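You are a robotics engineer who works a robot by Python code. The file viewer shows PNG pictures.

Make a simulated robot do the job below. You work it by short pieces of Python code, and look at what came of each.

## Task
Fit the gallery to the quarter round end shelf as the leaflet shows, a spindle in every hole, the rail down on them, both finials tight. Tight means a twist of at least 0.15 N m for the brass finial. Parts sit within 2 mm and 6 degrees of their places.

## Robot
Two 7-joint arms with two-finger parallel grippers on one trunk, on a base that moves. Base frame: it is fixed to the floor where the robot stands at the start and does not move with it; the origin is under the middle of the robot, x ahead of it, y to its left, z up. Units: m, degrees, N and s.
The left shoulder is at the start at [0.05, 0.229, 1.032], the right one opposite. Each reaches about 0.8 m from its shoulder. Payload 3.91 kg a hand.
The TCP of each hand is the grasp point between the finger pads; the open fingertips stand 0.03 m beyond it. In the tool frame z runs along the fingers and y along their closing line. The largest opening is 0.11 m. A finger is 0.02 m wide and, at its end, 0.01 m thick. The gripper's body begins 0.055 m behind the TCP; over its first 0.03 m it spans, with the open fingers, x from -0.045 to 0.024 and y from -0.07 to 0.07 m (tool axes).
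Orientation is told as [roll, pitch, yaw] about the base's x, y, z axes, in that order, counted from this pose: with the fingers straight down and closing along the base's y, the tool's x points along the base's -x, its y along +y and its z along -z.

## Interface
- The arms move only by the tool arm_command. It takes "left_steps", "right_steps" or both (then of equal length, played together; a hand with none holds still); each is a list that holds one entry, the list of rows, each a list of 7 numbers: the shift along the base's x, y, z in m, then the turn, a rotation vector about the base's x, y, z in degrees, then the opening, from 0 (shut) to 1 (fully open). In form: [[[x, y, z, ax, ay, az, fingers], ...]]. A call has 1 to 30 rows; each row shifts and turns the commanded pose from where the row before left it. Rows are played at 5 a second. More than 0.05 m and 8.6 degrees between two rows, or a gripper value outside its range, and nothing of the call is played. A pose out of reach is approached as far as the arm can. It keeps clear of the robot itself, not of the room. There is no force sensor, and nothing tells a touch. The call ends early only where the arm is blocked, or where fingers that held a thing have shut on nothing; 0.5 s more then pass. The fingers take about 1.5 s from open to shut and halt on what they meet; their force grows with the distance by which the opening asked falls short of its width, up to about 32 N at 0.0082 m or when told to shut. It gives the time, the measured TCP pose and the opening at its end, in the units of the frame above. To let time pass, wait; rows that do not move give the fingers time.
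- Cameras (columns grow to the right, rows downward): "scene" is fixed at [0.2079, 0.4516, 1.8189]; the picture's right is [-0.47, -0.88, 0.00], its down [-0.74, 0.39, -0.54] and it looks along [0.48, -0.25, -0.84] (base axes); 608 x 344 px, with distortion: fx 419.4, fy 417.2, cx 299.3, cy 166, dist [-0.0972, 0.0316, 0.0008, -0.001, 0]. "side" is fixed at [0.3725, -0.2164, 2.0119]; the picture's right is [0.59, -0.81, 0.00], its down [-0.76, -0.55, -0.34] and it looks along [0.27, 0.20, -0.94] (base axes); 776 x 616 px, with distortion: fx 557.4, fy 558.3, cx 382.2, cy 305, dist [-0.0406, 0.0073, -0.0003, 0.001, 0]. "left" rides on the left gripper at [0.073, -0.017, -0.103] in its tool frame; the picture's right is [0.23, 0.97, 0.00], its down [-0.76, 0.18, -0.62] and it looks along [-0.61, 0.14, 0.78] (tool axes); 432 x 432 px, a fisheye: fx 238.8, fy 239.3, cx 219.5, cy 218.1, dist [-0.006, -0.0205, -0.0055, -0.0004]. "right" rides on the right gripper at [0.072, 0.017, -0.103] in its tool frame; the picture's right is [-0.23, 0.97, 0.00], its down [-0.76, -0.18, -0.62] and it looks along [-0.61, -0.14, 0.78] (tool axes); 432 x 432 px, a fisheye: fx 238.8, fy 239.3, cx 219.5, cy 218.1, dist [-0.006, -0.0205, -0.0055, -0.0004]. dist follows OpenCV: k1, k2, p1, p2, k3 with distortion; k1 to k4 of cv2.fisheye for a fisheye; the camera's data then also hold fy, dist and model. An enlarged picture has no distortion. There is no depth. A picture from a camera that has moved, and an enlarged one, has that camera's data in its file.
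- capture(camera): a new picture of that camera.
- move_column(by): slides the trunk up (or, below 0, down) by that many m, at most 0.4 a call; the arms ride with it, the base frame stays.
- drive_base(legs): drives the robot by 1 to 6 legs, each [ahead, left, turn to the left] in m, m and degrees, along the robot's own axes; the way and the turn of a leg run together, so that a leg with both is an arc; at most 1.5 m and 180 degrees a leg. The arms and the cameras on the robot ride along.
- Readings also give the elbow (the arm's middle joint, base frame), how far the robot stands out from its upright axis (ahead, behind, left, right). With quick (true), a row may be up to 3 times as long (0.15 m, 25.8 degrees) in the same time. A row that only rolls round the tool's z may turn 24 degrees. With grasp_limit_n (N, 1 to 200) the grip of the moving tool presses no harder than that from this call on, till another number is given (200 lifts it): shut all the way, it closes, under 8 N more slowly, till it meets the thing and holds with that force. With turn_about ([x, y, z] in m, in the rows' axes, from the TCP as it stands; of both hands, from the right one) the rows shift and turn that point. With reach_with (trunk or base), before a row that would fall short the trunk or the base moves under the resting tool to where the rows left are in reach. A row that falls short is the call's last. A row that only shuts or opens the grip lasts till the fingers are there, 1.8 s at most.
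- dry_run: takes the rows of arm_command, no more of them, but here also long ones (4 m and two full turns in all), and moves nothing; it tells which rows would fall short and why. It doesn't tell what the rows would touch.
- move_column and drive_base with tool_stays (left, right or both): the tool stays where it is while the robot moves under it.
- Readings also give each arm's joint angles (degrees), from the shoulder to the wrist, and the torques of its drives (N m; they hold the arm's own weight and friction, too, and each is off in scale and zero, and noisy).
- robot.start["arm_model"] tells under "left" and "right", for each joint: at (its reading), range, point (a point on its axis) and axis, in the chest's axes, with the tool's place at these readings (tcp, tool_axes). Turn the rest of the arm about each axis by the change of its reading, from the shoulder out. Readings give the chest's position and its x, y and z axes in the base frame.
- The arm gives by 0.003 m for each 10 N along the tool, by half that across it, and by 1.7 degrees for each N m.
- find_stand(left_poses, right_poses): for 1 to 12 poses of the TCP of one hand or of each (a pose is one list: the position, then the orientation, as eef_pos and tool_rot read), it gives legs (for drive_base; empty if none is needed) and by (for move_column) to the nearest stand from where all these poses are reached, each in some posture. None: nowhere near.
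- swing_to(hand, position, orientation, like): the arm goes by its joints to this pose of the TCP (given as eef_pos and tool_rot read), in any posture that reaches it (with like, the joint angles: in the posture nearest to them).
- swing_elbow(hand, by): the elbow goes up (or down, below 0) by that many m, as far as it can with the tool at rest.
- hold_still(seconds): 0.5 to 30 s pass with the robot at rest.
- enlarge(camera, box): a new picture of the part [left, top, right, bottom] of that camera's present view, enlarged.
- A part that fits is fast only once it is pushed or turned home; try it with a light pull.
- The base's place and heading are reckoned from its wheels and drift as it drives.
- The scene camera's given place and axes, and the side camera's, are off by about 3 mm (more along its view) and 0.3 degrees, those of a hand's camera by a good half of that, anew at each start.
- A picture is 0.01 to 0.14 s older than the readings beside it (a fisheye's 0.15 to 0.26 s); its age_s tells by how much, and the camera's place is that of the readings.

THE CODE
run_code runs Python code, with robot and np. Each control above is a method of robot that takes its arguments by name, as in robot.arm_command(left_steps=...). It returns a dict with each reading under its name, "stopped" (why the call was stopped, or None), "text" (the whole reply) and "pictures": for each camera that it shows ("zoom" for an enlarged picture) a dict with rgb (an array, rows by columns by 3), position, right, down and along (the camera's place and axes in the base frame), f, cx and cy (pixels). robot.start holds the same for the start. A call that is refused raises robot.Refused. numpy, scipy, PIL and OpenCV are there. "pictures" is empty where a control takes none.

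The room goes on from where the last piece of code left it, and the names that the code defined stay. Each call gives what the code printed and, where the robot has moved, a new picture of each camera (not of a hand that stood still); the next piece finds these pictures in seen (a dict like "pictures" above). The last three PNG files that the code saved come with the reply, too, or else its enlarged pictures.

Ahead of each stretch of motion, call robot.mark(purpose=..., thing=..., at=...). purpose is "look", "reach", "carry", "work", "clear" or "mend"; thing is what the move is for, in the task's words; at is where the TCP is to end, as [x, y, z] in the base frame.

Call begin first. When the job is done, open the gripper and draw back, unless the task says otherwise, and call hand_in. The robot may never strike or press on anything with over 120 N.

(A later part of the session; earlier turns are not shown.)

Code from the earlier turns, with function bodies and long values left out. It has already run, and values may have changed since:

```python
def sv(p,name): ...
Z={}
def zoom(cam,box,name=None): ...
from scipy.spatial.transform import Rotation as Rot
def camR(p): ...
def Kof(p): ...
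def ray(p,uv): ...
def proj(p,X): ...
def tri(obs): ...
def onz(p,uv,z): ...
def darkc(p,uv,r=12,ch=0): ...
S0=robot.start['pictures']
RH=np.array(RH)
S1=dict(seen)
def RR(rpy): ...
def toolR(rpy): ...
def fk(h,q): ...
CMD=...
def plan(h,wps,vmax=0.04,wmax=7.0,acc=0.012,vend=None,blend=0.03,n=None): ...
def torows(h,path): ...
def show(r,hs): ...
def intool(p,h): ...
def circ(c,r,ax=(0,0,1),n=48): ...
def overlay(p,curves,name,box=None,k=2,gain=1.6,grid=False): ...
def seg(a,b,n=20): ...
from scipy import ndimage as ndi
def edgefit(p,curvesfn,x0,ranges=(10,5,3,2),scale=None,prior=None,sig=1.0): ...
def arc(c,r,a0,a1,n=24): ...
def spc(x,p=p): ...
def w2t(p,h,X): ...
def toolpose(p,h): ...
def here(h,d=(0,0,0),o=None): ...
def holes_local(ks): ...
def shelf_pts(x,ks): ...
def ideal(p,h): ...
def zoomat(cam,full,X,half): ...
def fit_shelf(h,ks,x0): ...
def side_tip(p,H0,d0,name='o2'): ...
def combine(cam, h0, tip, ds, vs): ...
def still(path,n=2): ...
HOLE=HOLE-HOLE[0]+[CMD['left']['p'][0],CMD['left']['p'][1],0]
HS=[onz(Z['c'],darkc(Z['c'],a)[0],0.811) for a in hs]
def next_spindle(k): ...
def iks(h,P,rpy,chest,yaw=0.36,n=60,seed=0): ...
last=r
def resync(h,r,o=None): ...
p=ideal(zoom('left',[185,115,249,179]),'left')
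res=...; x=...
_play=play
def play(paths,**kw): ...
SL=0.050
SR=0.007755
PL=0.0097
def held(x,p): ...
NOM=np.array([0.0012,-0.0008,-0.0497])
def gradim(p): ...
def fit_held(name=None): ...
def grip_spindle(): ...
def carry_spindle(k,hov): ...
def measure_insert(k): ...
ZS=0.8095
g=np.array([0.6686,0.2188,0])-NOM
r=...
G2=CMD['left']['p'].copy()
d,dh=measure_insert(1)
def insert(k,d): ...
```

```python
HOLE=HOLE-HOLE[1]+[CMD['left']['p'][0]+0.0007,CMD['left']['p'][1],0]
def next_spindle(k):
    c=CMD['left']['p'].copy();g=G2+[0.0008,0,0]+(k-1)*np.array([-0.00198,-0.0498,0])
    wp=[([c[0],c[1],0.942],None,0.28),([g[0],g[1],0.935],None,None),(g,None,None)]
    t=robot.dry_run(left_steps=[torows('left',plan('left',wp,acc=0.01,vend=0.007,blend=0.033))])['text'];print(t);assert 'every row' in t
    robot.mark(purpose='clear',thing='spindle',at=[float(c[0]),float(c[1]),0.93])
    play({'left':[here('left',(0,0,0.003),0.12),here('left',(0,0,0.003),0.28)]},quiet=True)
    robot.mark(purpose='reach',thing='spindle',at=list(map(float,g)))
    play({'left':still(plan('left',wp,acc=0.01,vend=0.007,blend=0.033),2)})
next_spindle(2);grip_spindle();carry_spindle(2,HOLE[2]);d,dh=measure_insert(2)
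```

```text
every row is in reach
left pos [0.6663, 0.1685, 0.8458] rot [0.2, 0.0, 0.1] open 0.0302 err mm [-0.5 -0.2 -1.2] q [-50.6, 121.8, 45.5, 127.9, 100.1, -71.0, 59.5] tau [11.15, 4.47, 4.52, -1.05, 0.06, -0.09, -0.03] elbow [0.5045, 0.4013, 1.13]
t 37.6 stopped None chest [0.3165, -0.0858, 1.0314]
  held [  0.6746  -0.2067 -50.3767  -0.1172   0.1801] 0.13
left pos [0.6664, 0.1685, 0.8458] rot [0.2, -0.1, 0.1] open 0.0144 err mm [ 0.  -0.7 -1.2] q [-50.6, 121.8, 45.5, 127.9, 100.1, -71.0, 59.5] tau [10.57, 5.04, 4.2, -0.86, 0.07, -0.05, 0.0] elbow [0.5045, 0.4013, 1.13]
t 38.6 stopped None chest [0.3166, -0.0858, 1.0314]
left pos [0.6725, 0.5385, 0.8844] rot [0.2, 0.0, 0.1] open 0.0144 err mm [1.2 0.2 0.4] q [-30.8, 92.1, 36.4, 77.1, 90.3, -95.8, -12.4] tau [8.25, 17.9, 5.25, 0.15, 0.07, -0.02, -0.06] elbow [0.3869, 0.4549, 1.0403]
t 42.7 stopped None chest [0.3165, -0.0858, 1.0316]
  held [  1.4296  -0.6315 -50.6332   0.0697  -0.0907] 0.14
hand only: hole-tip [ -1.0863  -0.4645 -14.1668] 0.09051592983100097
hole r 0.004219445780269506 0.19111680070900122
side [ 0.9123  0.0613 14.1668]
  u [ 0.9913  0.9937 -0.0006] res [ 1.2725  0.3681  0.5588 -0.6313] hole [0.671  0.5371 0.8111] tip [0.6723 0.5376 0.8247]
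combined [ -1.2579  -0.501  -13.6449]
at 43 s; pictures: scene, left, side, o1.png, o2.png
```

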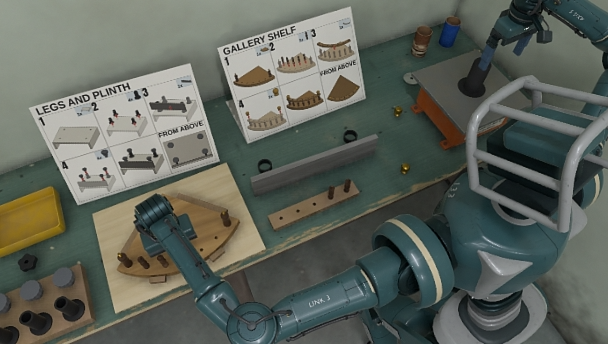

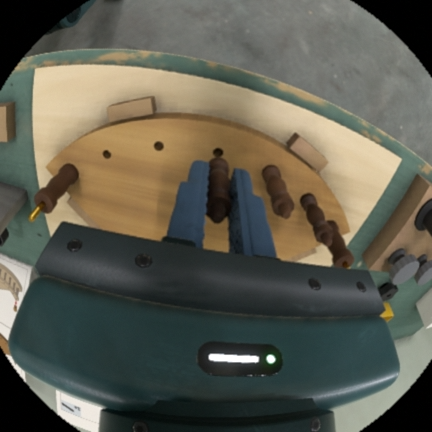

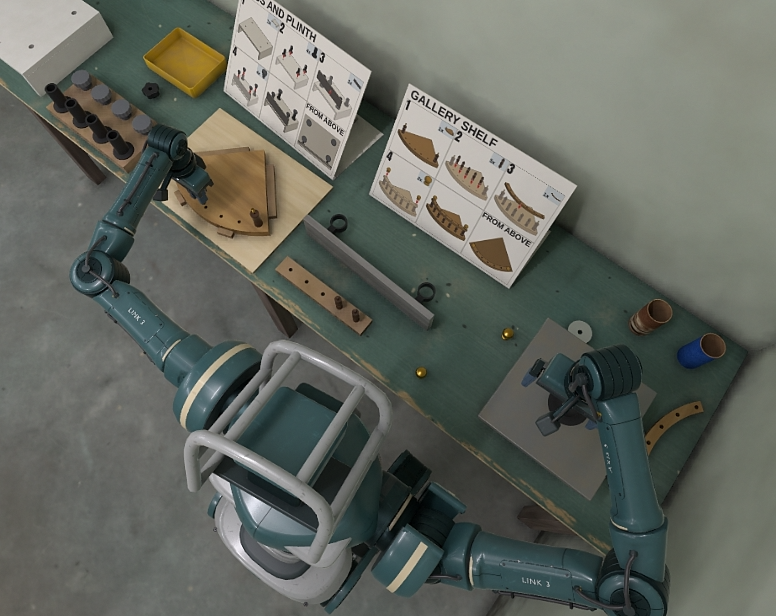

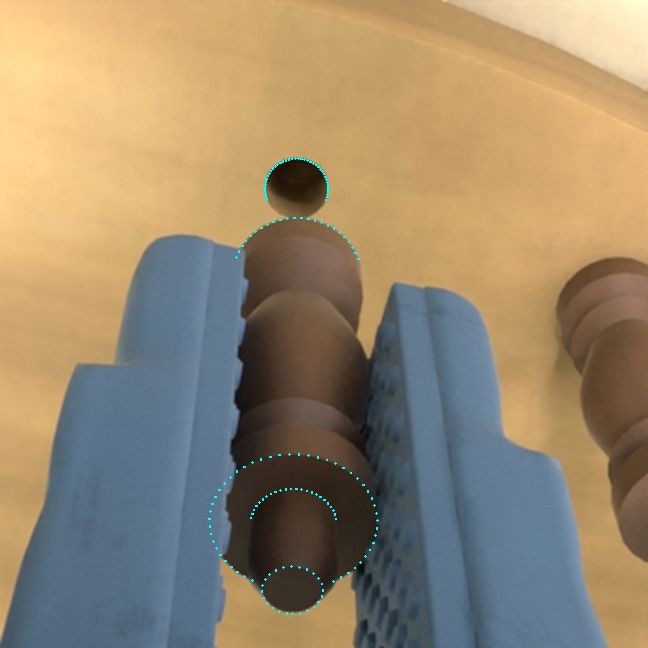

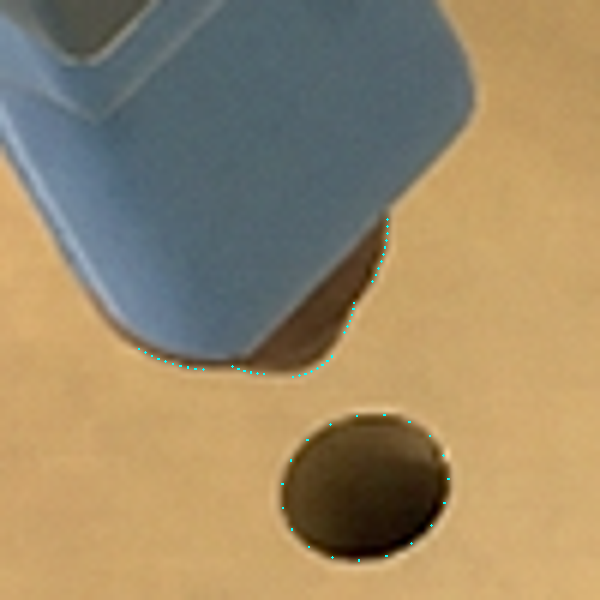

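```python
insert(2,(d+dh)/2)
```

```text
left pos [0.671, 0.5375, 0.8612] rot [0.1, -0.2, 0.0] open 0.0144 err mm [ 0.9 -0.3 -0.4] q [-31.7, 90.6, 34.8, 78.1, 89.7, -92.7, -12.3] tau [6.07, 17.02, 4.42, -0.59, -0.07, -0.37, -0.01] elbow [0.3801, 0.4539, 1.0382]
t 44.4 stopped None chest [0.3167, -0.0859, 1.0316]
moved 0.0232 of 0.022405855522133193
left pos [0.6704, 0.5384, 0.8597] rot [0.4, -0.3, 0.0] open 0.0144 err mm [0.3 0.6 3.6] q [-31.9, 90.7, 34.4, 78.0, 89.9, -92.2, -12.3] tau [4.02, 13.98, 2.85, -0.34, 0.04, -0.3, -0.06] elbow [0.3815, 0.4578, 1.0357]
t 45.0 stopped None chest [0.3164, -0.0863, 1.0313]
  held [  1.428   -0.638  -50.6022   0.0523  -0.0775] 0.15
at 45 s; pictures: scene, left, side, o2.png, o1.png
```

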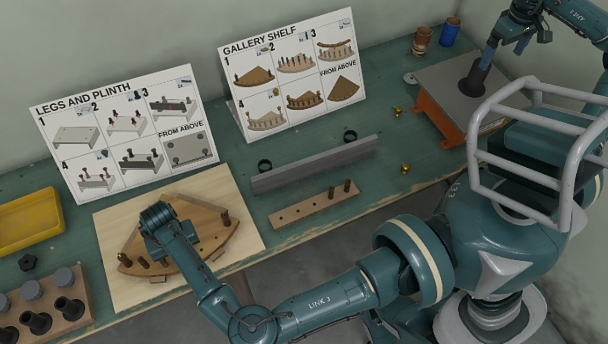

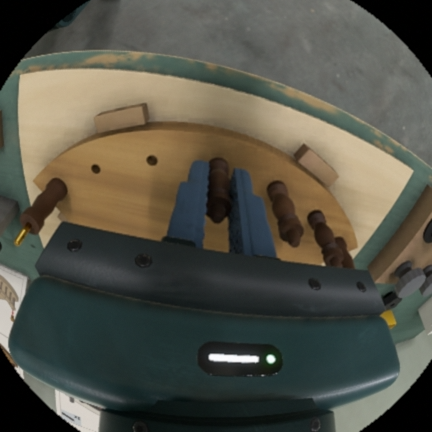

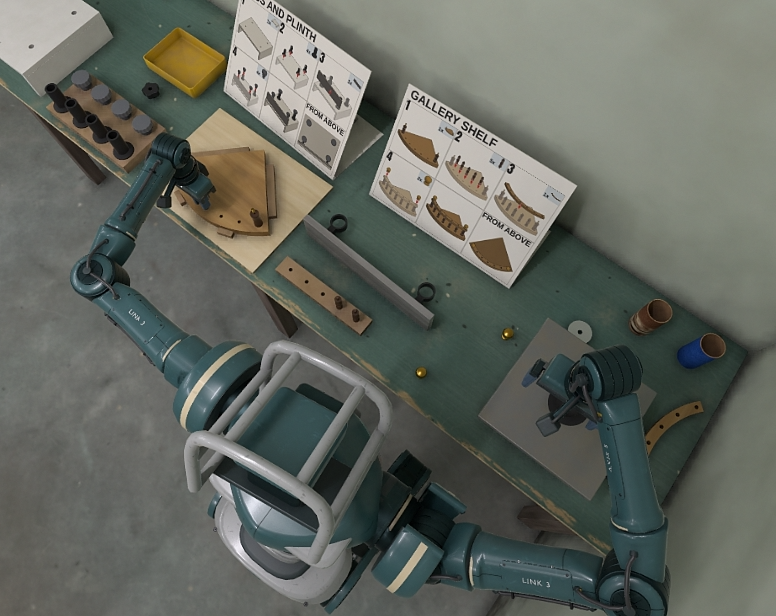

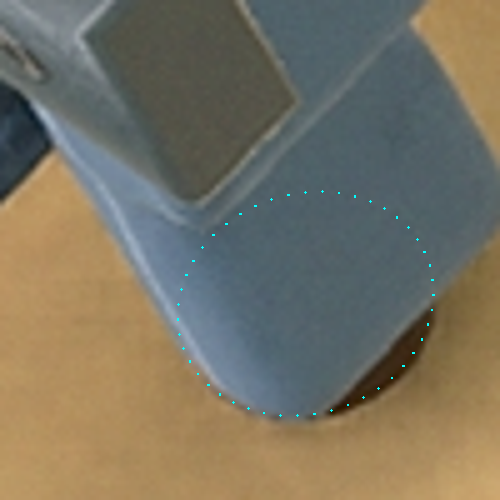

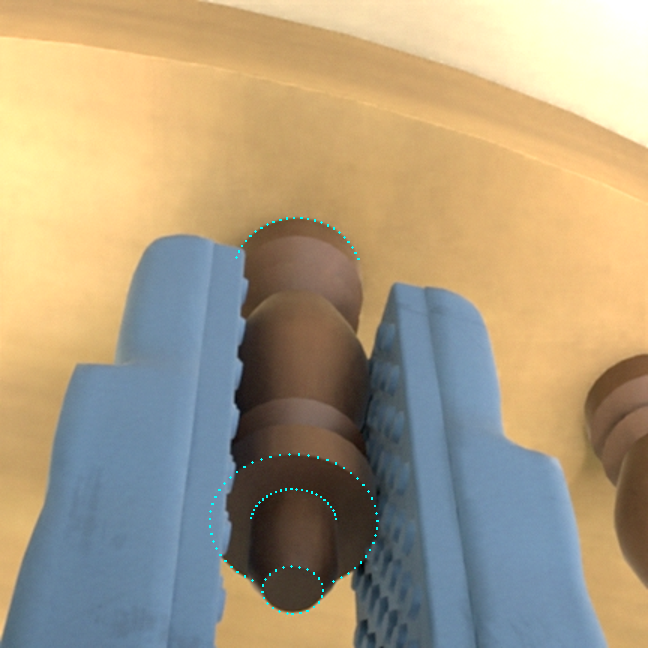

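```python
HOLE+= [-0.0006,-0.0003,0]
next_spindle(3);grip_spindle();carry_spindle(3,HOLE[3]);d,dh=measure_insert(3)
```

```text
every row is in reach
left pos [0.6636, 0.1182, 0.848] rot [0.0, 0.0, 0.0] open 0.0302 err mm [-1.2 -0.7  1. ] q [-51.7, 132.6, 47.2, 128.3, 103.0, -65.5, 67.9] tau [11.4, 3.93, 4.13, -1.62, 0.14, -0.08, -0.01] elbow [0.5395, 0.3657, 1.1588]
t 50.2 stopped None chest [0.316, -0.0863, 1.0329]
  held [  2.664   -0.7032 -50.7457  -0.1799   0.0787] 0.14
left pos [0.6651, 0.1182, 0.8474] rot [0.0, 0.0, 0.1] open 0.0144 err mm [-0.9 -0.8  0.4] q [-51.8, 132.7, 47.2, 128.0, 103.1, -65.5, 67.6] tau [11.36, 3.9, 4.07, -1.52, 0.03, -0.05, 0.03] elbow [0.5395, 0.3657, 1.1588]
t 50.9 stopped None chest [0.3159, -0.0862, 1.0329]
left pos [0.6735, 0.49, 0.8823] rot [0.0, 0.1, 0.0] open 0.0143 err mm [-0.8 -0.1 -1.7] q [-30.7, 89.6, 38.4, 88.1, 89.3, -97.7, -2.8] tau [8.26, 16.38, 5.45, 0.31, 0.07, -0.1, 0.02] elbow [0.3775, 0.4531, 1.0324]
t 55.0 stopped None chest [0.316, -0.0844, 1.0333]
  held [  1.0355  -0.6981 -51.0435   0.0734   0.0046] 0.14
hand only: hole-tip [  2.2453   0.7088 -13.7565] 0.021530225858180953
hole r 0.004224795139560625 0.1920909725493847
side [-2.068  -1.075  13.7565]
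  u [ 0.9961  1.0006 -0.0008] res [-0.2333 -0.0816 -0.1081  0.0604] hole [0.6773 0.49   0.8102] tip [0.6754 0.4894 0.8232]
combined [  1.9067   0.6322 -12.973 ]
at 55 s; pictures: scene, left, side, o1.png, o2.png
```

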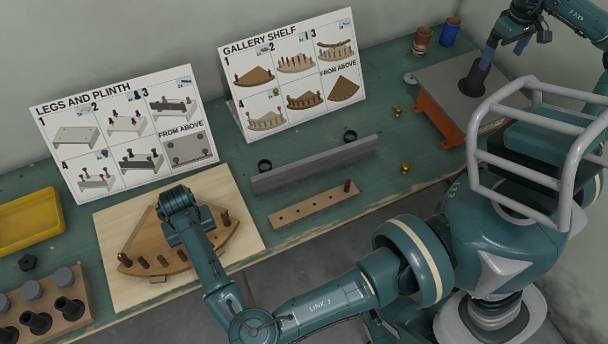

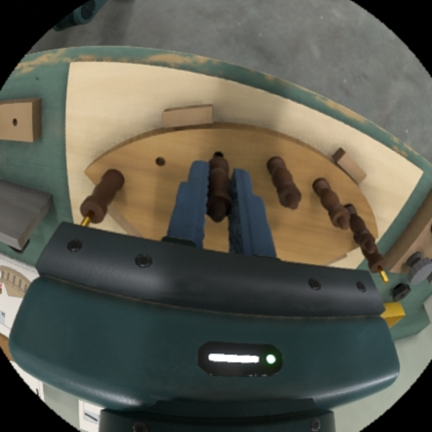

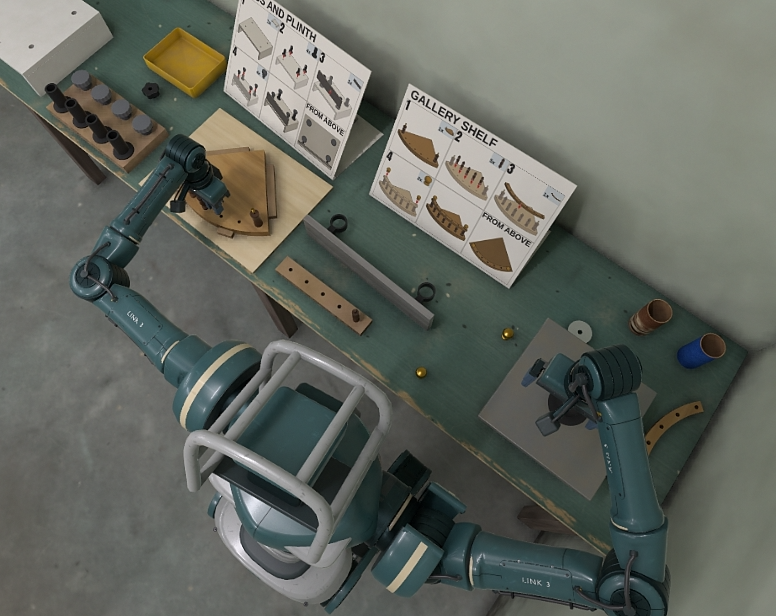

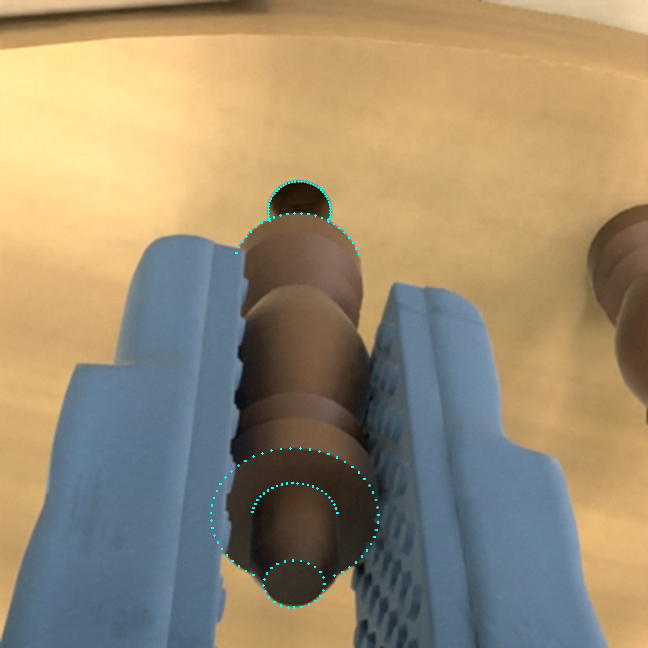

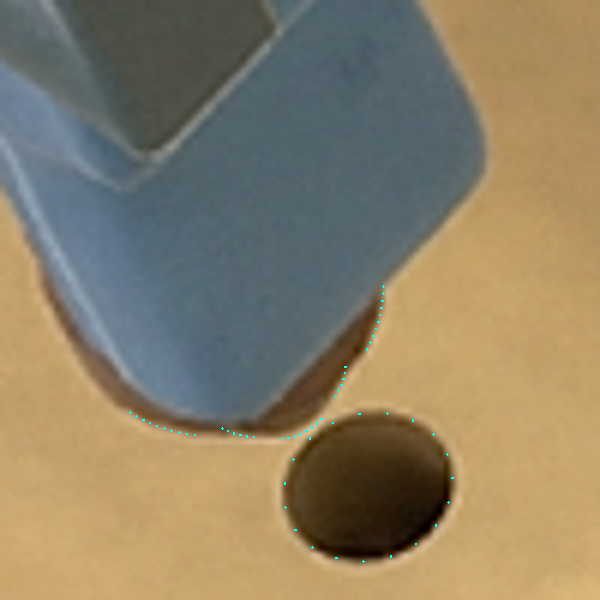

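```python
insert(3,np.array([0.0017,0.0005,-0.0133]))
```

```text
left pos [0.6756, 0.4898, 0.861] rot [0.0, 0.0, 0.1] open 0.0143 err mm [-0.4 -0.8 -1.2] q [-32.2, 89.6, 36.0, 88.0, 89.4, -93.9, -2.9] tau [7.12, 15.98, 5.18, 0.34, 0.09, 0.05, -0.01] elbow [0.3782, 0.4574, 1.0296]
t 56.6 stopped None chest [0.316, -0.0844, 1.0333]
moved 0.021299999999999986 of 0.0218
left pos [0.6747, 0.4898, 0.8598] rot [0.2, 0.0, -0.1] open 0.0143 err mm [-1.3 -0.8  3.1] q [-32.4, 89.7, 35.7, 88.0, 89.4, -93.3, -2.9] tau [4.96, 13.85, 3.58, 0.8, 0.35, 0.16, -0.04] elbow [0.3782, 0.4574, 1.0296]
t 57.3 stopped None chest [0.3158, -0.0856, 1.0321]
  held [  1.0172  -0.6903 -50.8806  -0.0157  -0.0141] 0.16
at 57 s; pictures: scene, left, side, o2.png, o1.png
```

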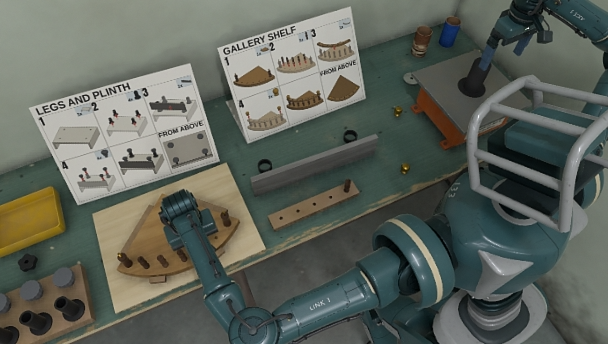

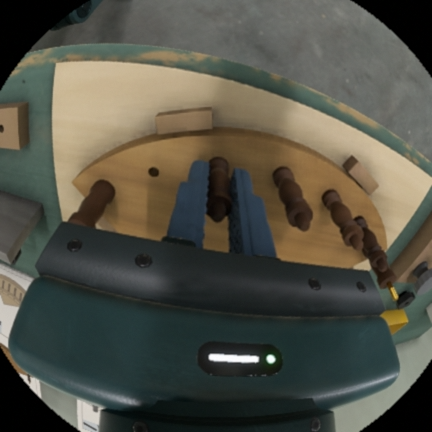

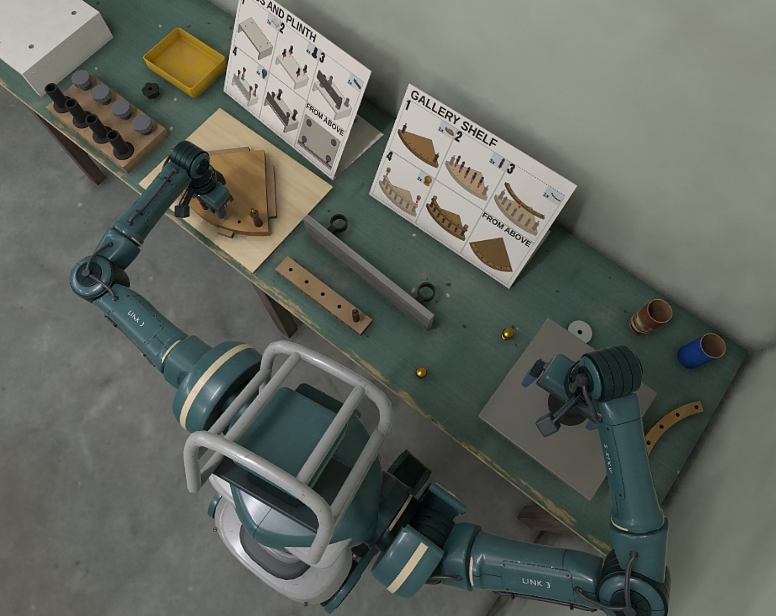

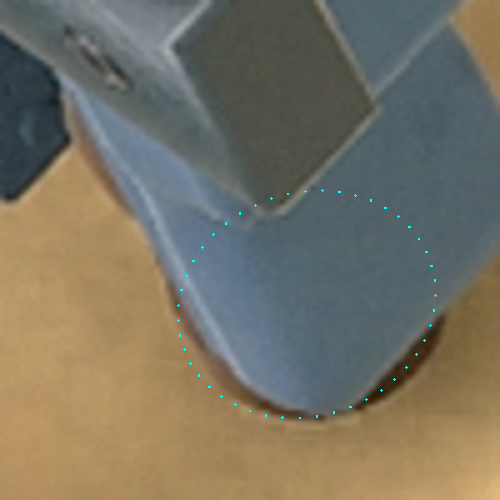

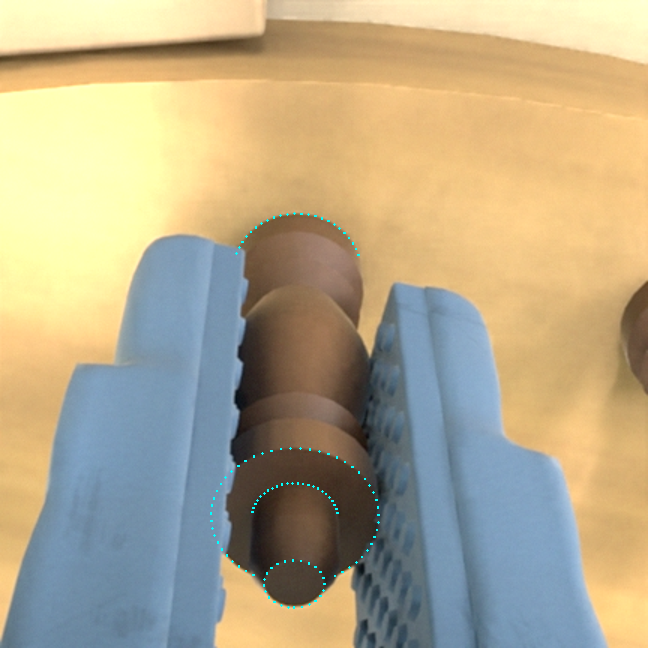

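```python
HOLE+= [0.001,0.0003,0];G2+=[0.0008,0,-0.0005]
next_spindle(4);grip_spindle();carry_spindle(4,HOLE[4]);d,dh=measure_insert(4)
```

```text
every row is in reach
left pos [0.6607, 0.0702, 0.846] rot [0.0, -0.1, 0.1] open 0.0302 err mm [-3.   1.1 -0.5] q [-52.8, 143.0, 49.7, 127.0, 106.0, -61.3, 74.9] tau [12.66, 1.13, 4.04, -1.6, 0.1, -0.08, 0.0] elbow [0.5733, 0.3191, 1.1765]
t 62.5 stopped None chest [0.3162, -0.0855, 1.0318]
  held [  2.2143  -2.1098 -51.0044  -0.0973   0.0336] 0.13
left pos [0.6627, 0.0676, 0.8478] rot [0.0, -0.1, 0.1] open 0.0145 err mm [-1.8 -0.5  1.3] q [-53.0, 143.4, 49.9, 126.6, 106.2, -61.3, 74.9] tau [12.1, 2.23, 3.88, -1.55, 0.01, 0.01, -0.02] elbow [0.5746, 0.3201, 1.1787]
t 63.2 stopped None chest [0.3162, -0.0855, 1.0318]
left pos [0.6912, 0.4458, 0.8855] rot [0.1, 0.0, 0.1] open 0.0145 err mm [1.6 1.2 1.5] q [-30.4, 94.0, 34.9, 93.7, 93.7, -94.2, 5.4] tau [8.85, 14.82, 5.27, 0.18, 0.13, -0.1, -0.01] elbow [0.3887, 0.4529, 1.0517]
t 67.3 stopped None chest [0.3162, -0.0855, 1.032]
  held [  1.2649  -0.6362 -51.2242   0.1341  -0.0574] 0.14
hand only: hole-tip [ -0.7051  -0.7769 -13.5758] 0.08006867595954131
hole r 0.004212196320835207 0.2896446008630097
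side [ 0.5648  1.2521 13.5758]
  u [1.0058 1.0001 0.001 ] res [-0.0273 -0.0084 -0.0121  0.0126] hole [0.6906 0.4433 0.8085] tip [0.6909 0.4439 0.8231]
combined [ -0.287   -0.6867 -14.5879]
at 67 s; pictures: scene, left, side, o1.png, o2.png
```

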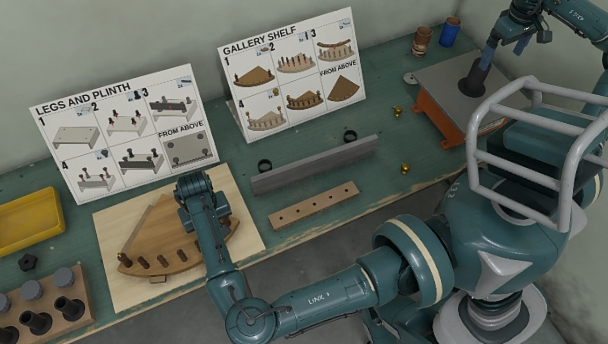

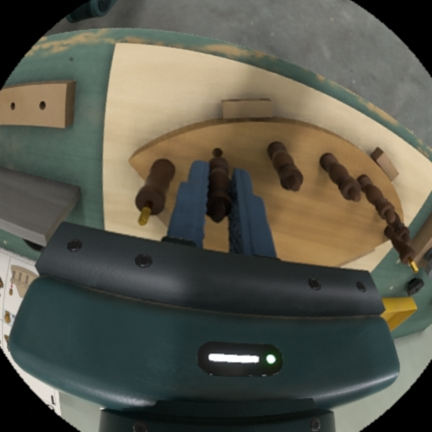

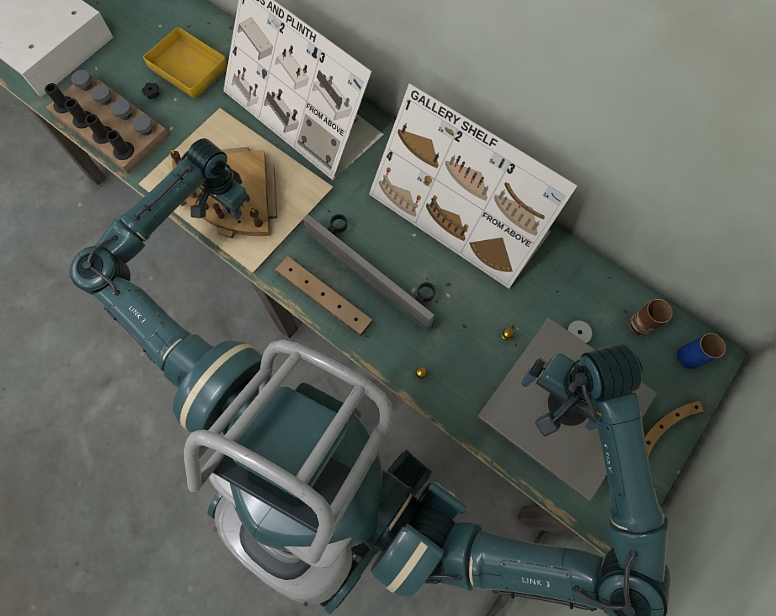

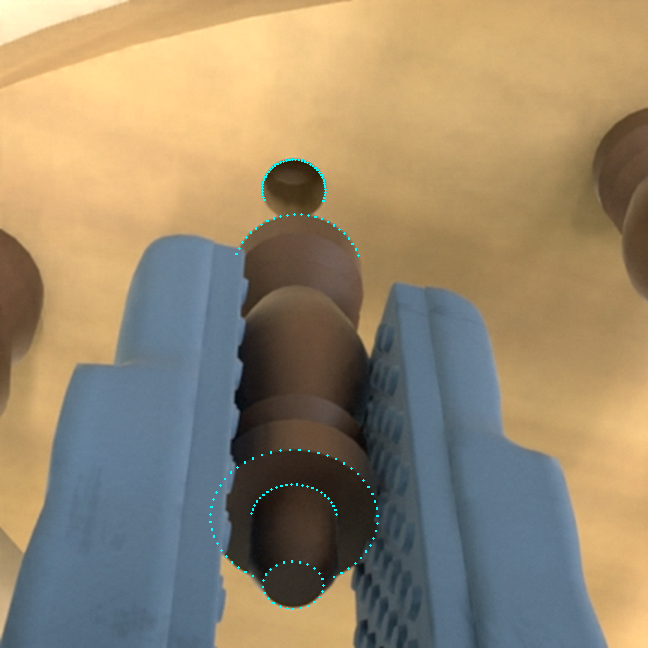

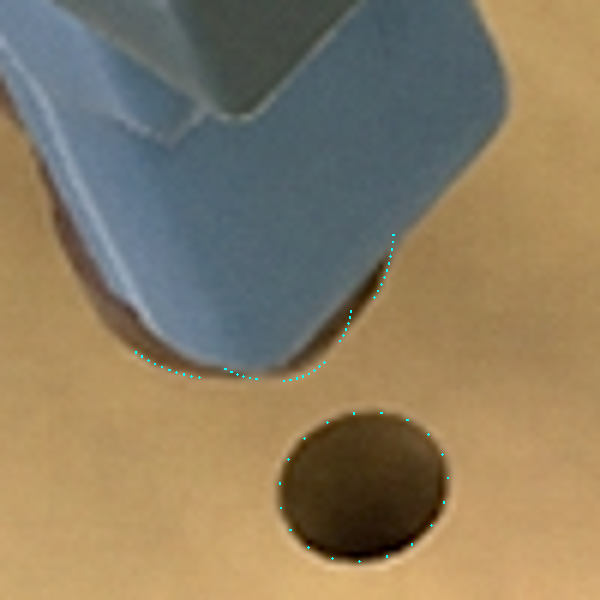

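```python
insert(4,np.array([-0.0004,-0.0007,-0.0145]))
zoom('right',[55,110,165,220],'Rrail0')
for ch,yaw in (([0.316,-0.086,1.031],0.69),([0.37,-0.086,1.031],0.69),([0.37,-0.13,1.031],0.69)):
  for P in ([0.807,-0.61,0.813],[0.807,-0.61,1.1]):
    print(ch,P)
    L=[s for s in iks('right',P,[0,0,0],np.array(ch),yaw=yaw,n=40) if s[1][1]<90 and s[1][5]>0]
    for s in sorted(L,key=lambda s:s[2][2])[::2]: print('  ',round(s[0]),s[1],s[2])
```

```text
left pos [0.6888, 0.4447, 0.862] rot [-0.1, -0.3, 0.1] open 0.0145 err mm [-0.4  0.8  1. ] q [-31.8, 93.0, 33.1, 94.6, 92.6, -90.8, 5.6] tau [7.29, 13.77, 4.85, -0.34, 0.11, -0.29, -0.04] elbow [0.3864, 0.4532, 1.0457]
t 68.8 stopped None chest [0.3163, -0.0856, 1.032]
moved 0.023499999999999965 of 0.023
left pos [0.6893, 0.4443, 0.8598] rot [0.4, -0.2, 0.1] open 0.0145 err mm [0.1 0.4 4.3] q [-32.1, 93.2, 32.8, 94.7, 92.4, -90.2, 5.9] tau [4.61, 12.57, 2.93, 0.82, 0.75, -0.09, 0.0] elbow [0.3921, 0.4547, 1.0452]
t 69.5 stopped None chest [0.3158, -0.0859, 1.0321]
  held [  1.2134  -0.6327 -51.0589   0.0744  -0.0788] 0.14
[0.316, -0.086, 1.031] [0.807, -0.61, 0.813]
   0 [ 60.  12.  47.  68. 142. 115. 125.] [ 0.635 -0.39   0.891]
   28 [102.   5. 115.  68.  68.  72. 114.] [ 0.671 -0.356  1.089]
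   11 [115.  14. 136.  68.  40.  59. 124.] [ 0.646 -0.398  1.143]
[0.316, -0.086, 1.031] [0.807, -0.61, 1.1]
   0 [115.  13.  74.  39.  82. 115. 124.] [ 0.639 -0.397  1.161]
   2 [116.  12.  78.  39.  78. 113. 124.] [ 0.636 -0.396  1.167]
   7 [ 137.   45. -137.   39.  -63.  108.  165.] [ 0.538 -0.522  1.188]
   16 [134.  16. 126.  39.  29.  99. 135.] [ 0.591 -0.411  1.225]
[0.37, -0.086, 1.031] [0.807, -0.61, 0.813]
   0 [ 60.   5.  58.  82. 128. 115. 110.] [ 0.695 -0.356  0.887]
   25 [106.   2. 115.  82.  70.  68. 104.] [ 0.723 -0.341  1.107]
   10 [123.  14. 137.  82.  38.  51. 118.] [ 0.681 -0.402  1.18 ]
[0.37, -0.086, 1.031] [0.807, -0.61, 1.1]
   0 [114.   6.  72.  59.  76. 115. 109.] [ 0.702 -0.36   1.16 ]
   2 [116.   5.  75.  59.  73. 113. 109.] [ 0.698 -0.358  1.168]
   4 [117.   5.  77.  59.  71. 111. 110.] [ 0.695 -0.356  1.174]
   22 [144.  10. 125.  59.  24.  91. 129.] [ 0.612 -0.382  1.268]
[0.37, -0.13, 1.031] [0.807, -0.61, 0.813]
   3 [ 63.  -5.  63.  90. 119. 112. 108.] [ 0.704 -0.347  0.9  ]
   3 [  43.   72.  -36.   90. -103.   98. -169.] [ 0.511 -0.649  0.964]
   4 [  59.   76.  -57.   90.  -97.   92. -168.] [ 0.51  -0.654  0.994]
   5 [  82.   78.  -85.   90.  -92.   87. -167.] [ 0.51  -0.656  1.02 ]
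   22 [114.  -1. 124.  90.  62.  60. 107.] [ 0.711 -0.363  1.146]
   9 [124.   8. 138.  90.  42.  49. 118.] [ 0.685 -0.409  1.19 ]
[0.37, -0.13, 1.031] [0.807, -0.61, 1.1]
   0 [113.  -3.  72.  68.  74. 115. 108.] [ 0.706 -0.359  1.158]
   2 [115.  -3.  76.  68.  71. 113. 109.] [ 0.701 -0.356  1.169]
   24 [143.   1. 121.  68.  31.  90. 127.] [ 0.618 -0.377  1.272]
   13 [150.   6. 134.  68.  17.  86. 136.] [ 0.588 -0.405  1.29 ]
at 70 s; pictures: scene, left, side, o2.png, o1.png, Rrail0.png
```

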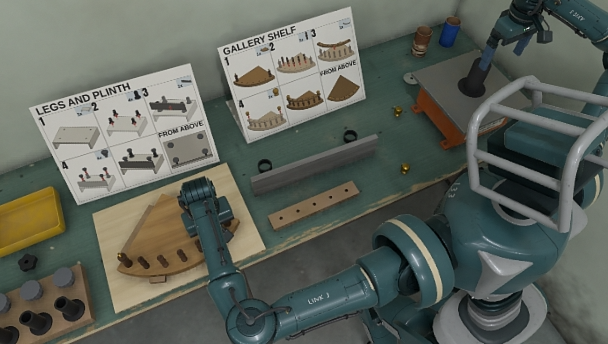

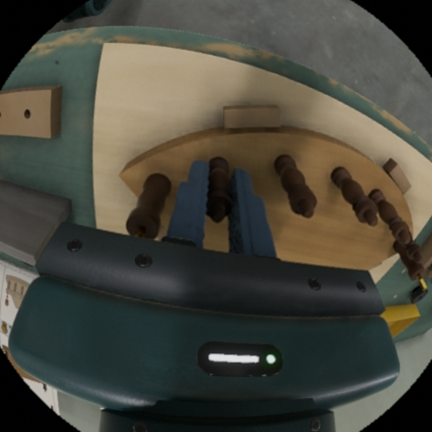

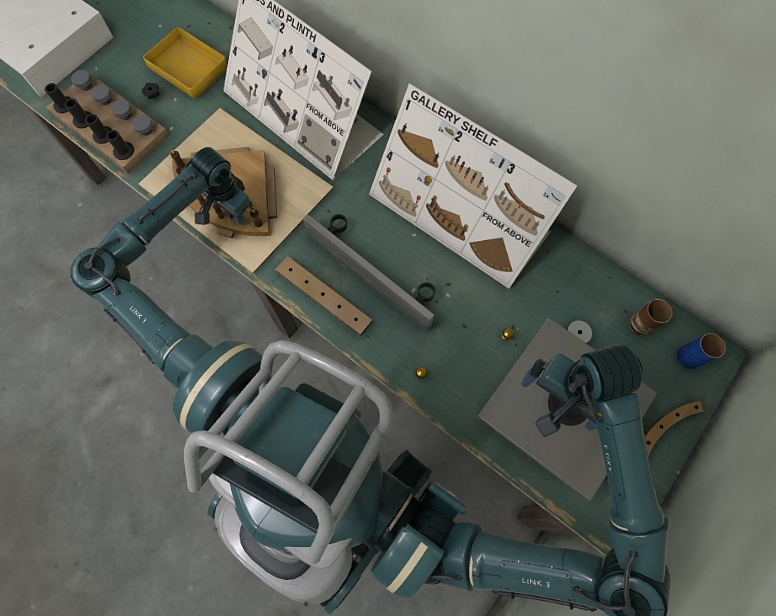

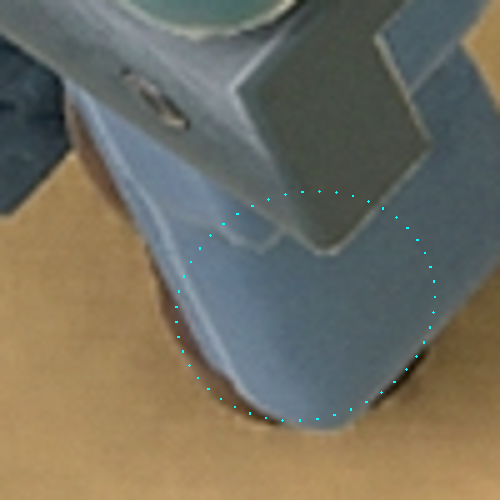

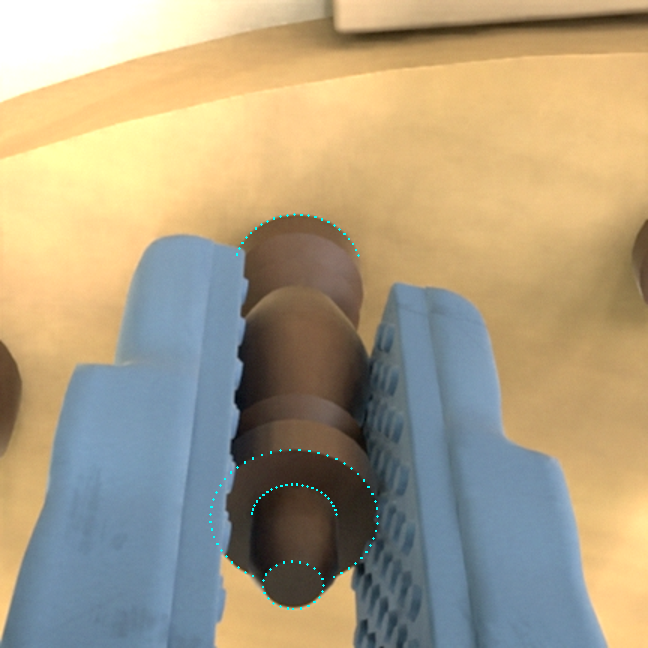

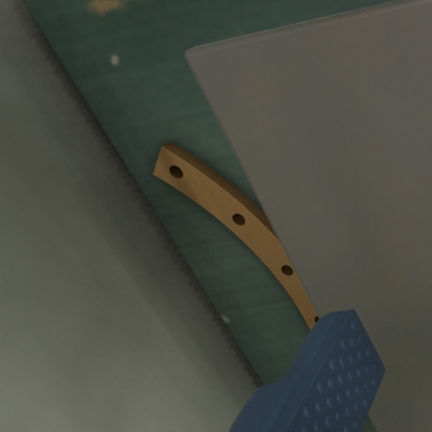

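```python
pt=intool(S1['right'],'right')
for a in [(72,264),(374,219)]: print('body',onz(pt,a,-0.055))
print('legs tray',tri([(S0['side'],(114,137)),(S0['scene'],(62,302))]))
for a,b in zip([(175.5,171.5),(238,219),(287,270)],[(235,533),(229,425),(246,325)]):
    print(onz(Z['Rrail0'],a,0.794),tri([(Z['Rrail0'],a),(Z['rail_side'],b)]))
print('sander corner',onz(Z['Rrail0'],(186,51),0.913))
resync('right',last)
print(np.degrees(np.arctan2(*(RH[0]-RH[-1])[1::-1])))
pr=plan('right',[([0.735,-0.47,1.12],[0,0,-80],0.7),([0.795,-0.595,1.06],[0,0,-160],0.45),([0.807,-0.612,0.95],[0,0,-182.2],0.4)],wmax=8.4,vmax=0.04,acc=0.015,blend=0.06)
print(len(pr));_play({'right':pr},dry=True)
print(robot.dry_run(right_steps=[torows('right',pr+[(np.array([0.807,-0.61,0.813]),pr[-1][1],0.4)])])['text'])
```

```text
body [ 0.0265 -0.0497 -0.055 ]
body [ 0.0242  0.054  -0.055 ]
legs tray (array([0.6736, 0.8197, 0.8713]), [0.46, 0.46])
[ 0.6801 -0.6449  0.794 ] (array([ 0.6817, -0.6615,  0.7683]), [3.15, 3.15])
[ 0.7206 -0.621   0.794 ] (array([ 0.7238, -0.6358,  0.7697]), [3.4, 3.4])
[ 0.7658 -0.6063  0.794 ] (array([ 0.7698, -0.6195,  0.7726]), [3.93, 3.93])
sander corner [ 0.611  -0.5249  0.913 ]
right [ 0.6726 -0.3559  1.1315] [ 0.0269 -0.0465  0.7076]
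-2.2518686222787143
25
every row is in reach
every row is in reach
at 70 s; pictures: scene, side
```

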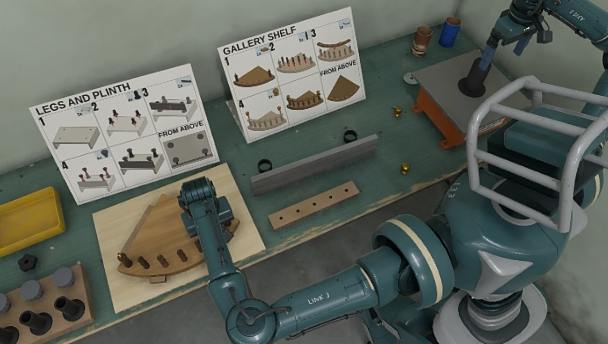

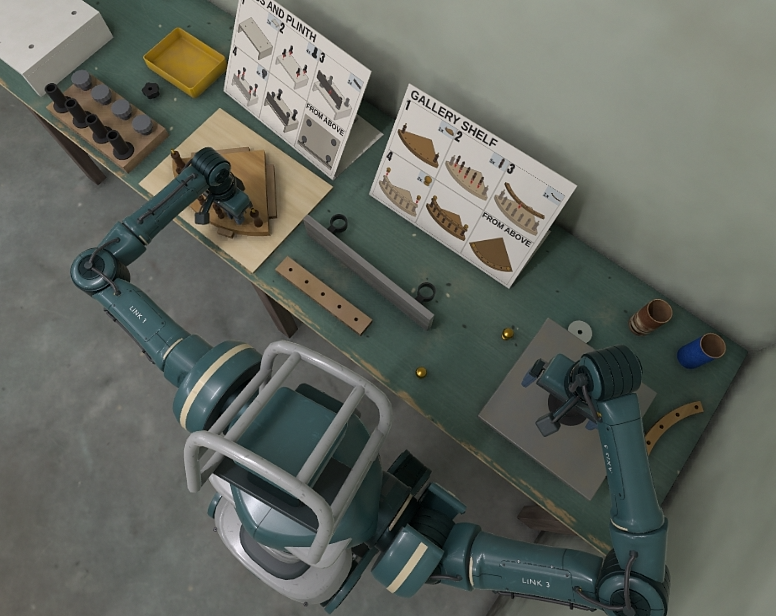

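```python
c=CMD['left']['p'].copy()
robot.mark(purpose='clear',thing='spindle',at=[0.676,0.34,1.01])
play({'left':[here('left',(0,0,0.004),0.12),here('left',(0,0,0.004),0.25)]},quiet=True)
robot.mark(purpose='reach',thing='rail',at=[0.812,-0.604,0.815])
pr=plan('right',[([0.738,-0.47,1.12],[0,0,-80],0.7),([0.80,-0.59,1.06],[0,0,-158],0.45),([0.812,-0.605,0.91],[0,0,-181.8],0.42)],wmax=8.4,vmax=0.04,acc=0.015,vend=0.01,blend=0.06)
pl=plan('left',[([c[0],c[1],0.97],None,None),([0.676,0.34,1.01],None,None)],vmax=0.025,acc=0.008,blend=0.04)
print(len(pr),len(pl))
r=play({'left':pl,'right':still(pr,2)})
zoom('right',[150,50,300,230],'Rrail1')
zoom('left',[255,125,385,235],'Lsh')
```

```text
26 12
left pos [0.6764, 0.3412, 1.0099] rot [-0.1, 0.0, 0.3] open 0.0274 err mm [ 0.4  1.2 -0.1] q [-24.3, 104.2, 46.1, 104.3, 108.4, -106.6, 24.8] tau [8.39, 13.37, 4.85, -1.64, 0.06, -0.07, 0.01] elbow [0.4091, 0.4419, 1.1054]
right pos [0.8125, -0.6064, 0.9088] rot [-0.2, -0.2, 178.1] open 0.0475 err mm [ 0.5 -1.4 -1.2] q [120.0, 62.5, -125.0, 64.8, -74.5, 88.9, 0.6] tau [11.83, -4.15, 6.1, -0.44, 0.12, -0.08, -0.07] elbow [0.5126, -0.5799, 1.0993]
t 75.9 stopped None chest [0.3163, -0.0855, 1.0323]
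at 76 s; pictures: scene, right, left, side, Rrail1.png, Lsh.png
```

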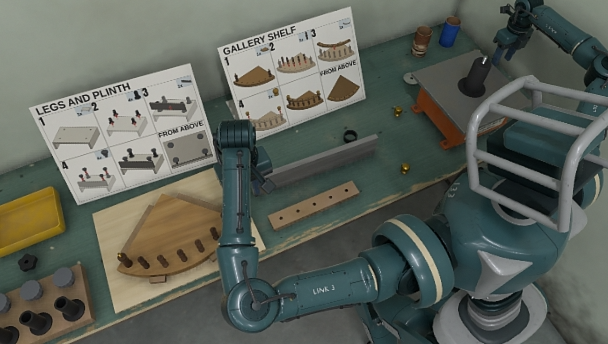

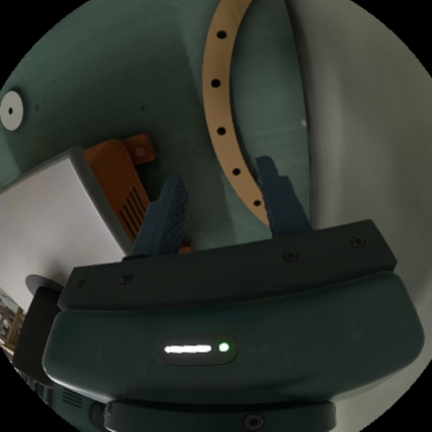

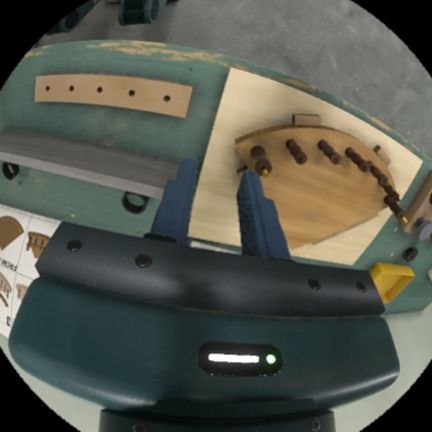

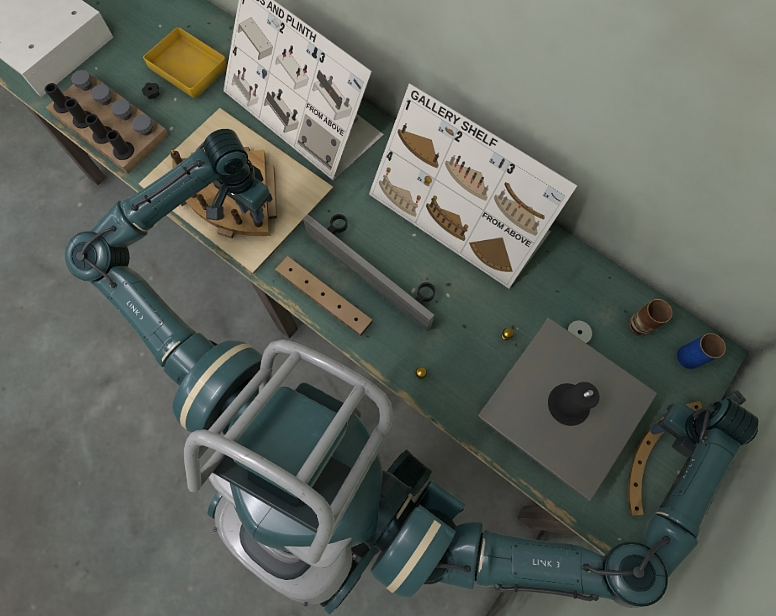

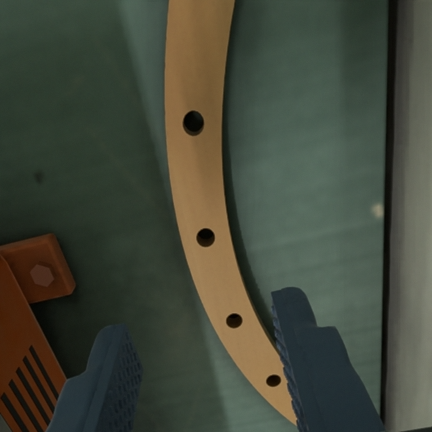

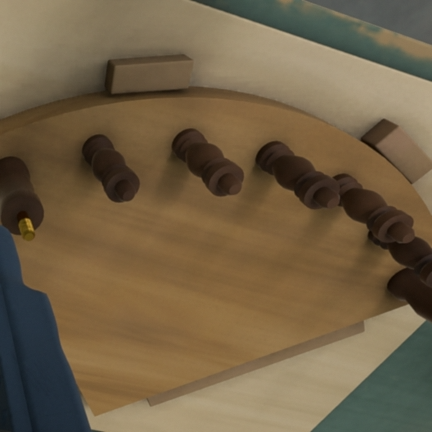

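```python
full=ideal(seen['right'],'right')
for a in [(221,34),(215,83),(221,131),(236,171),(257,203)]: print(onz(full,a,0.794))
m=onz(full,(215.5,83),0.794)
xr=fit_shelf('right',[-1,0,1,2,3],np.r_[m,0,0,-91.8])
zoom('right',[140,160,200,230],'rf1');zoom('right',[240,145,300,215],'rf2')
for n in ['rf1','rf2']:
    pt=intool(Z[n],'right');w=last['right_opening']/2+0.001
    overlay(pt,[seg([0.01,s*w,0.03],[-0.01,s*w,0.03],10) for s in (1,-1)]+[seg([0.01,s*w,0.03],[0.01,s*w,0.0],10) for s in (1,-1)],n,gain=2.5,k=1.5,grid=40)
zoom('side',[622,470,672,520],'rs')
```

```text
[ 0.906  -0.6315  0.794 ]
[ 0.8624 -0.6144  0.794 ]
[ 0.816  -0.6076  0.794 ]
[ 0.7704 -0.6115  0.794 ]
[ 0.7252 -0.6256  0.794 ]
  hole -1 [ 907.9472 -624.3999    3.9141] 0.59
  hole 0 [ 861.8206 -614.9666    4.4324] 0.12
  hole 1 [ 814.2465 -616.179     3.9747] 0.7
  hole 2 [ 767.525  -632.9652    1.7838] 0.5
  hole 3 [ 727.2668 -656.9483    3.285 ] 0.91
  shelf [  0.8614  -0.6153   0.7916  -0.8505   0.7806 -92.885 ] rms 10.3
at 76 s; pictures: rf1.png, rf2.png, rs.png
```

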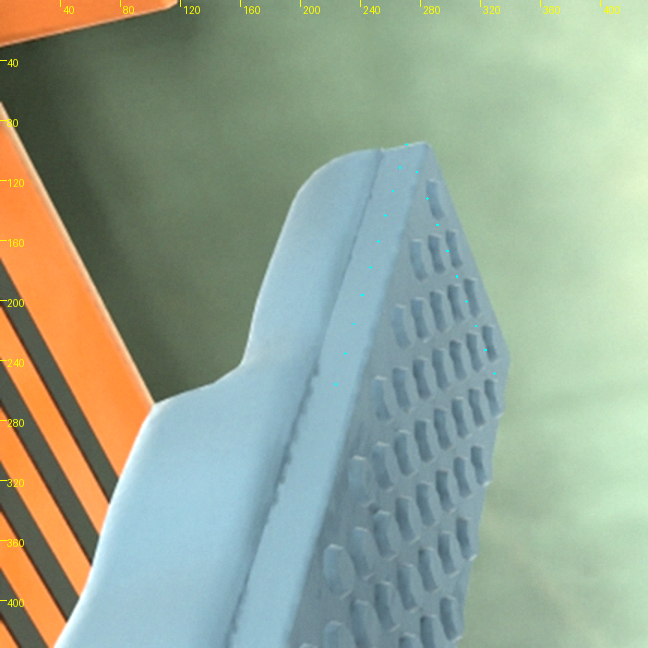

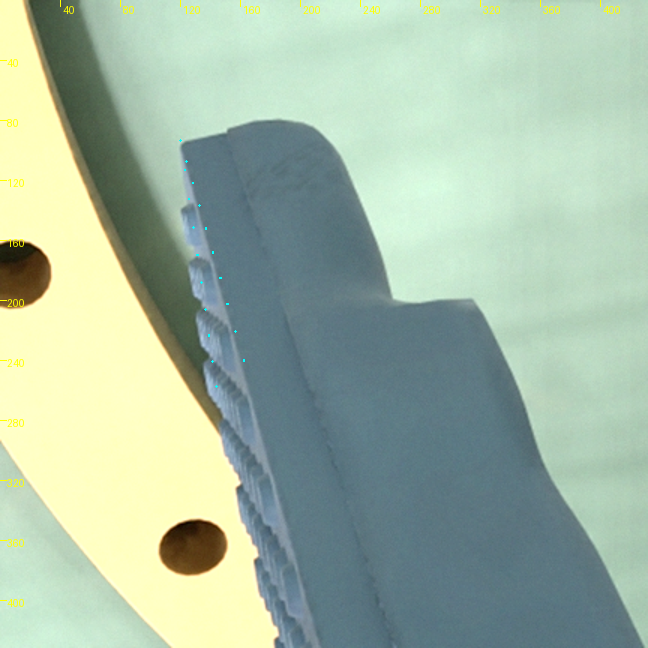

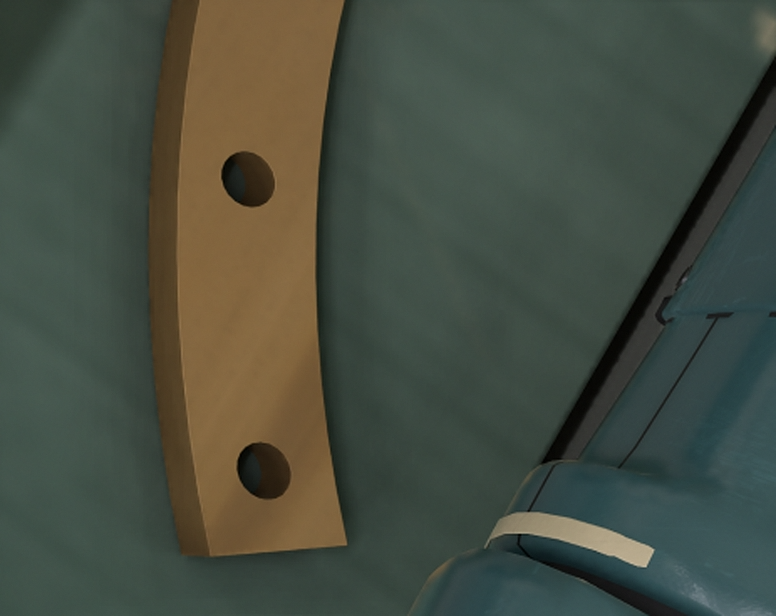

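```python
m=onz(full,(221,131),0.789)
xr=fit_shelf('right',[-2,-1,0,1,2],np.r_[m,0,0,-91.8])
xr=fit_shelf('right',[-2,-1,0,1,2],xr)
p=Z['rs'];A=onz(p,(210,556),0.794);B=onz(p,(347,545),0.794);print('width',np.linalg.norm(A-B))
for t in (0.010,0.012,0.014): print(t,proj(p,A-[0,0,t]))
for a in [(248,179),(264,470)]:
    X=onz(p,a,0.794);y,res=edgefit(p,lambda y:[arc([y[0],y[1],0.794],y[2],0,352,45)],[X[0],X[1],0.0045],ranges=(6,4,2));print(y*1000)
pz=ideal(zoom('right',[40,130,140,270]),'right');sv(pz,'a.png')
print(onz(full,(72,150),0.911),onz(full,(128,256),0.911))
```

```text
hole -2 [ 905.927  -632.2019    4.5024] 0.08
  hole -1 [ 861.3598 -614.7349    4.5295] 0.14
  hole 0 [ 814.1069 -607.77      4.5303] 0.1
  hole 1 [ 766.4641 -611.6453    4.5242] 0.01
  hole 2 [ 721.018  -626.0954    4.4996] 0.08
  shelf [  0.8138  -0.6076   0.788    0.0923   0.0003 -91.8775] rms 0.4
  hole -2 [ 906.0022 -632.217     4.5218] 0.07
  hole -1 [ 861.2292 -614.7122    4.5536] 0.12
  hole 0 [ 813.8122 -607.6913    4.5492] 0.1
  hole 1 [ 765.9526 -611.5759    4.5397] 0.09
  hole 2 [ 720.2084 -626.1029    4.5223] 0.09
  shelf [  0.8138  -0.6076   0.788    0.0983  -0.0428 -91.8781] rms 0.44
width 0.023809283385352566
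0.01 [[185.2416 554.7126]]
0.012 [[180.3385 554.4577]]
0.014 [[175.4516 554.2036]]
[ 713.5347 -627.3364    4.5644]
[ 672.0994 -651.4285    4.5529]
[ 0.8683 -0.5413  0.911 ] [ 0.7898 -0.5355  0.911 ]
at 76 s; pictures: a.png
```

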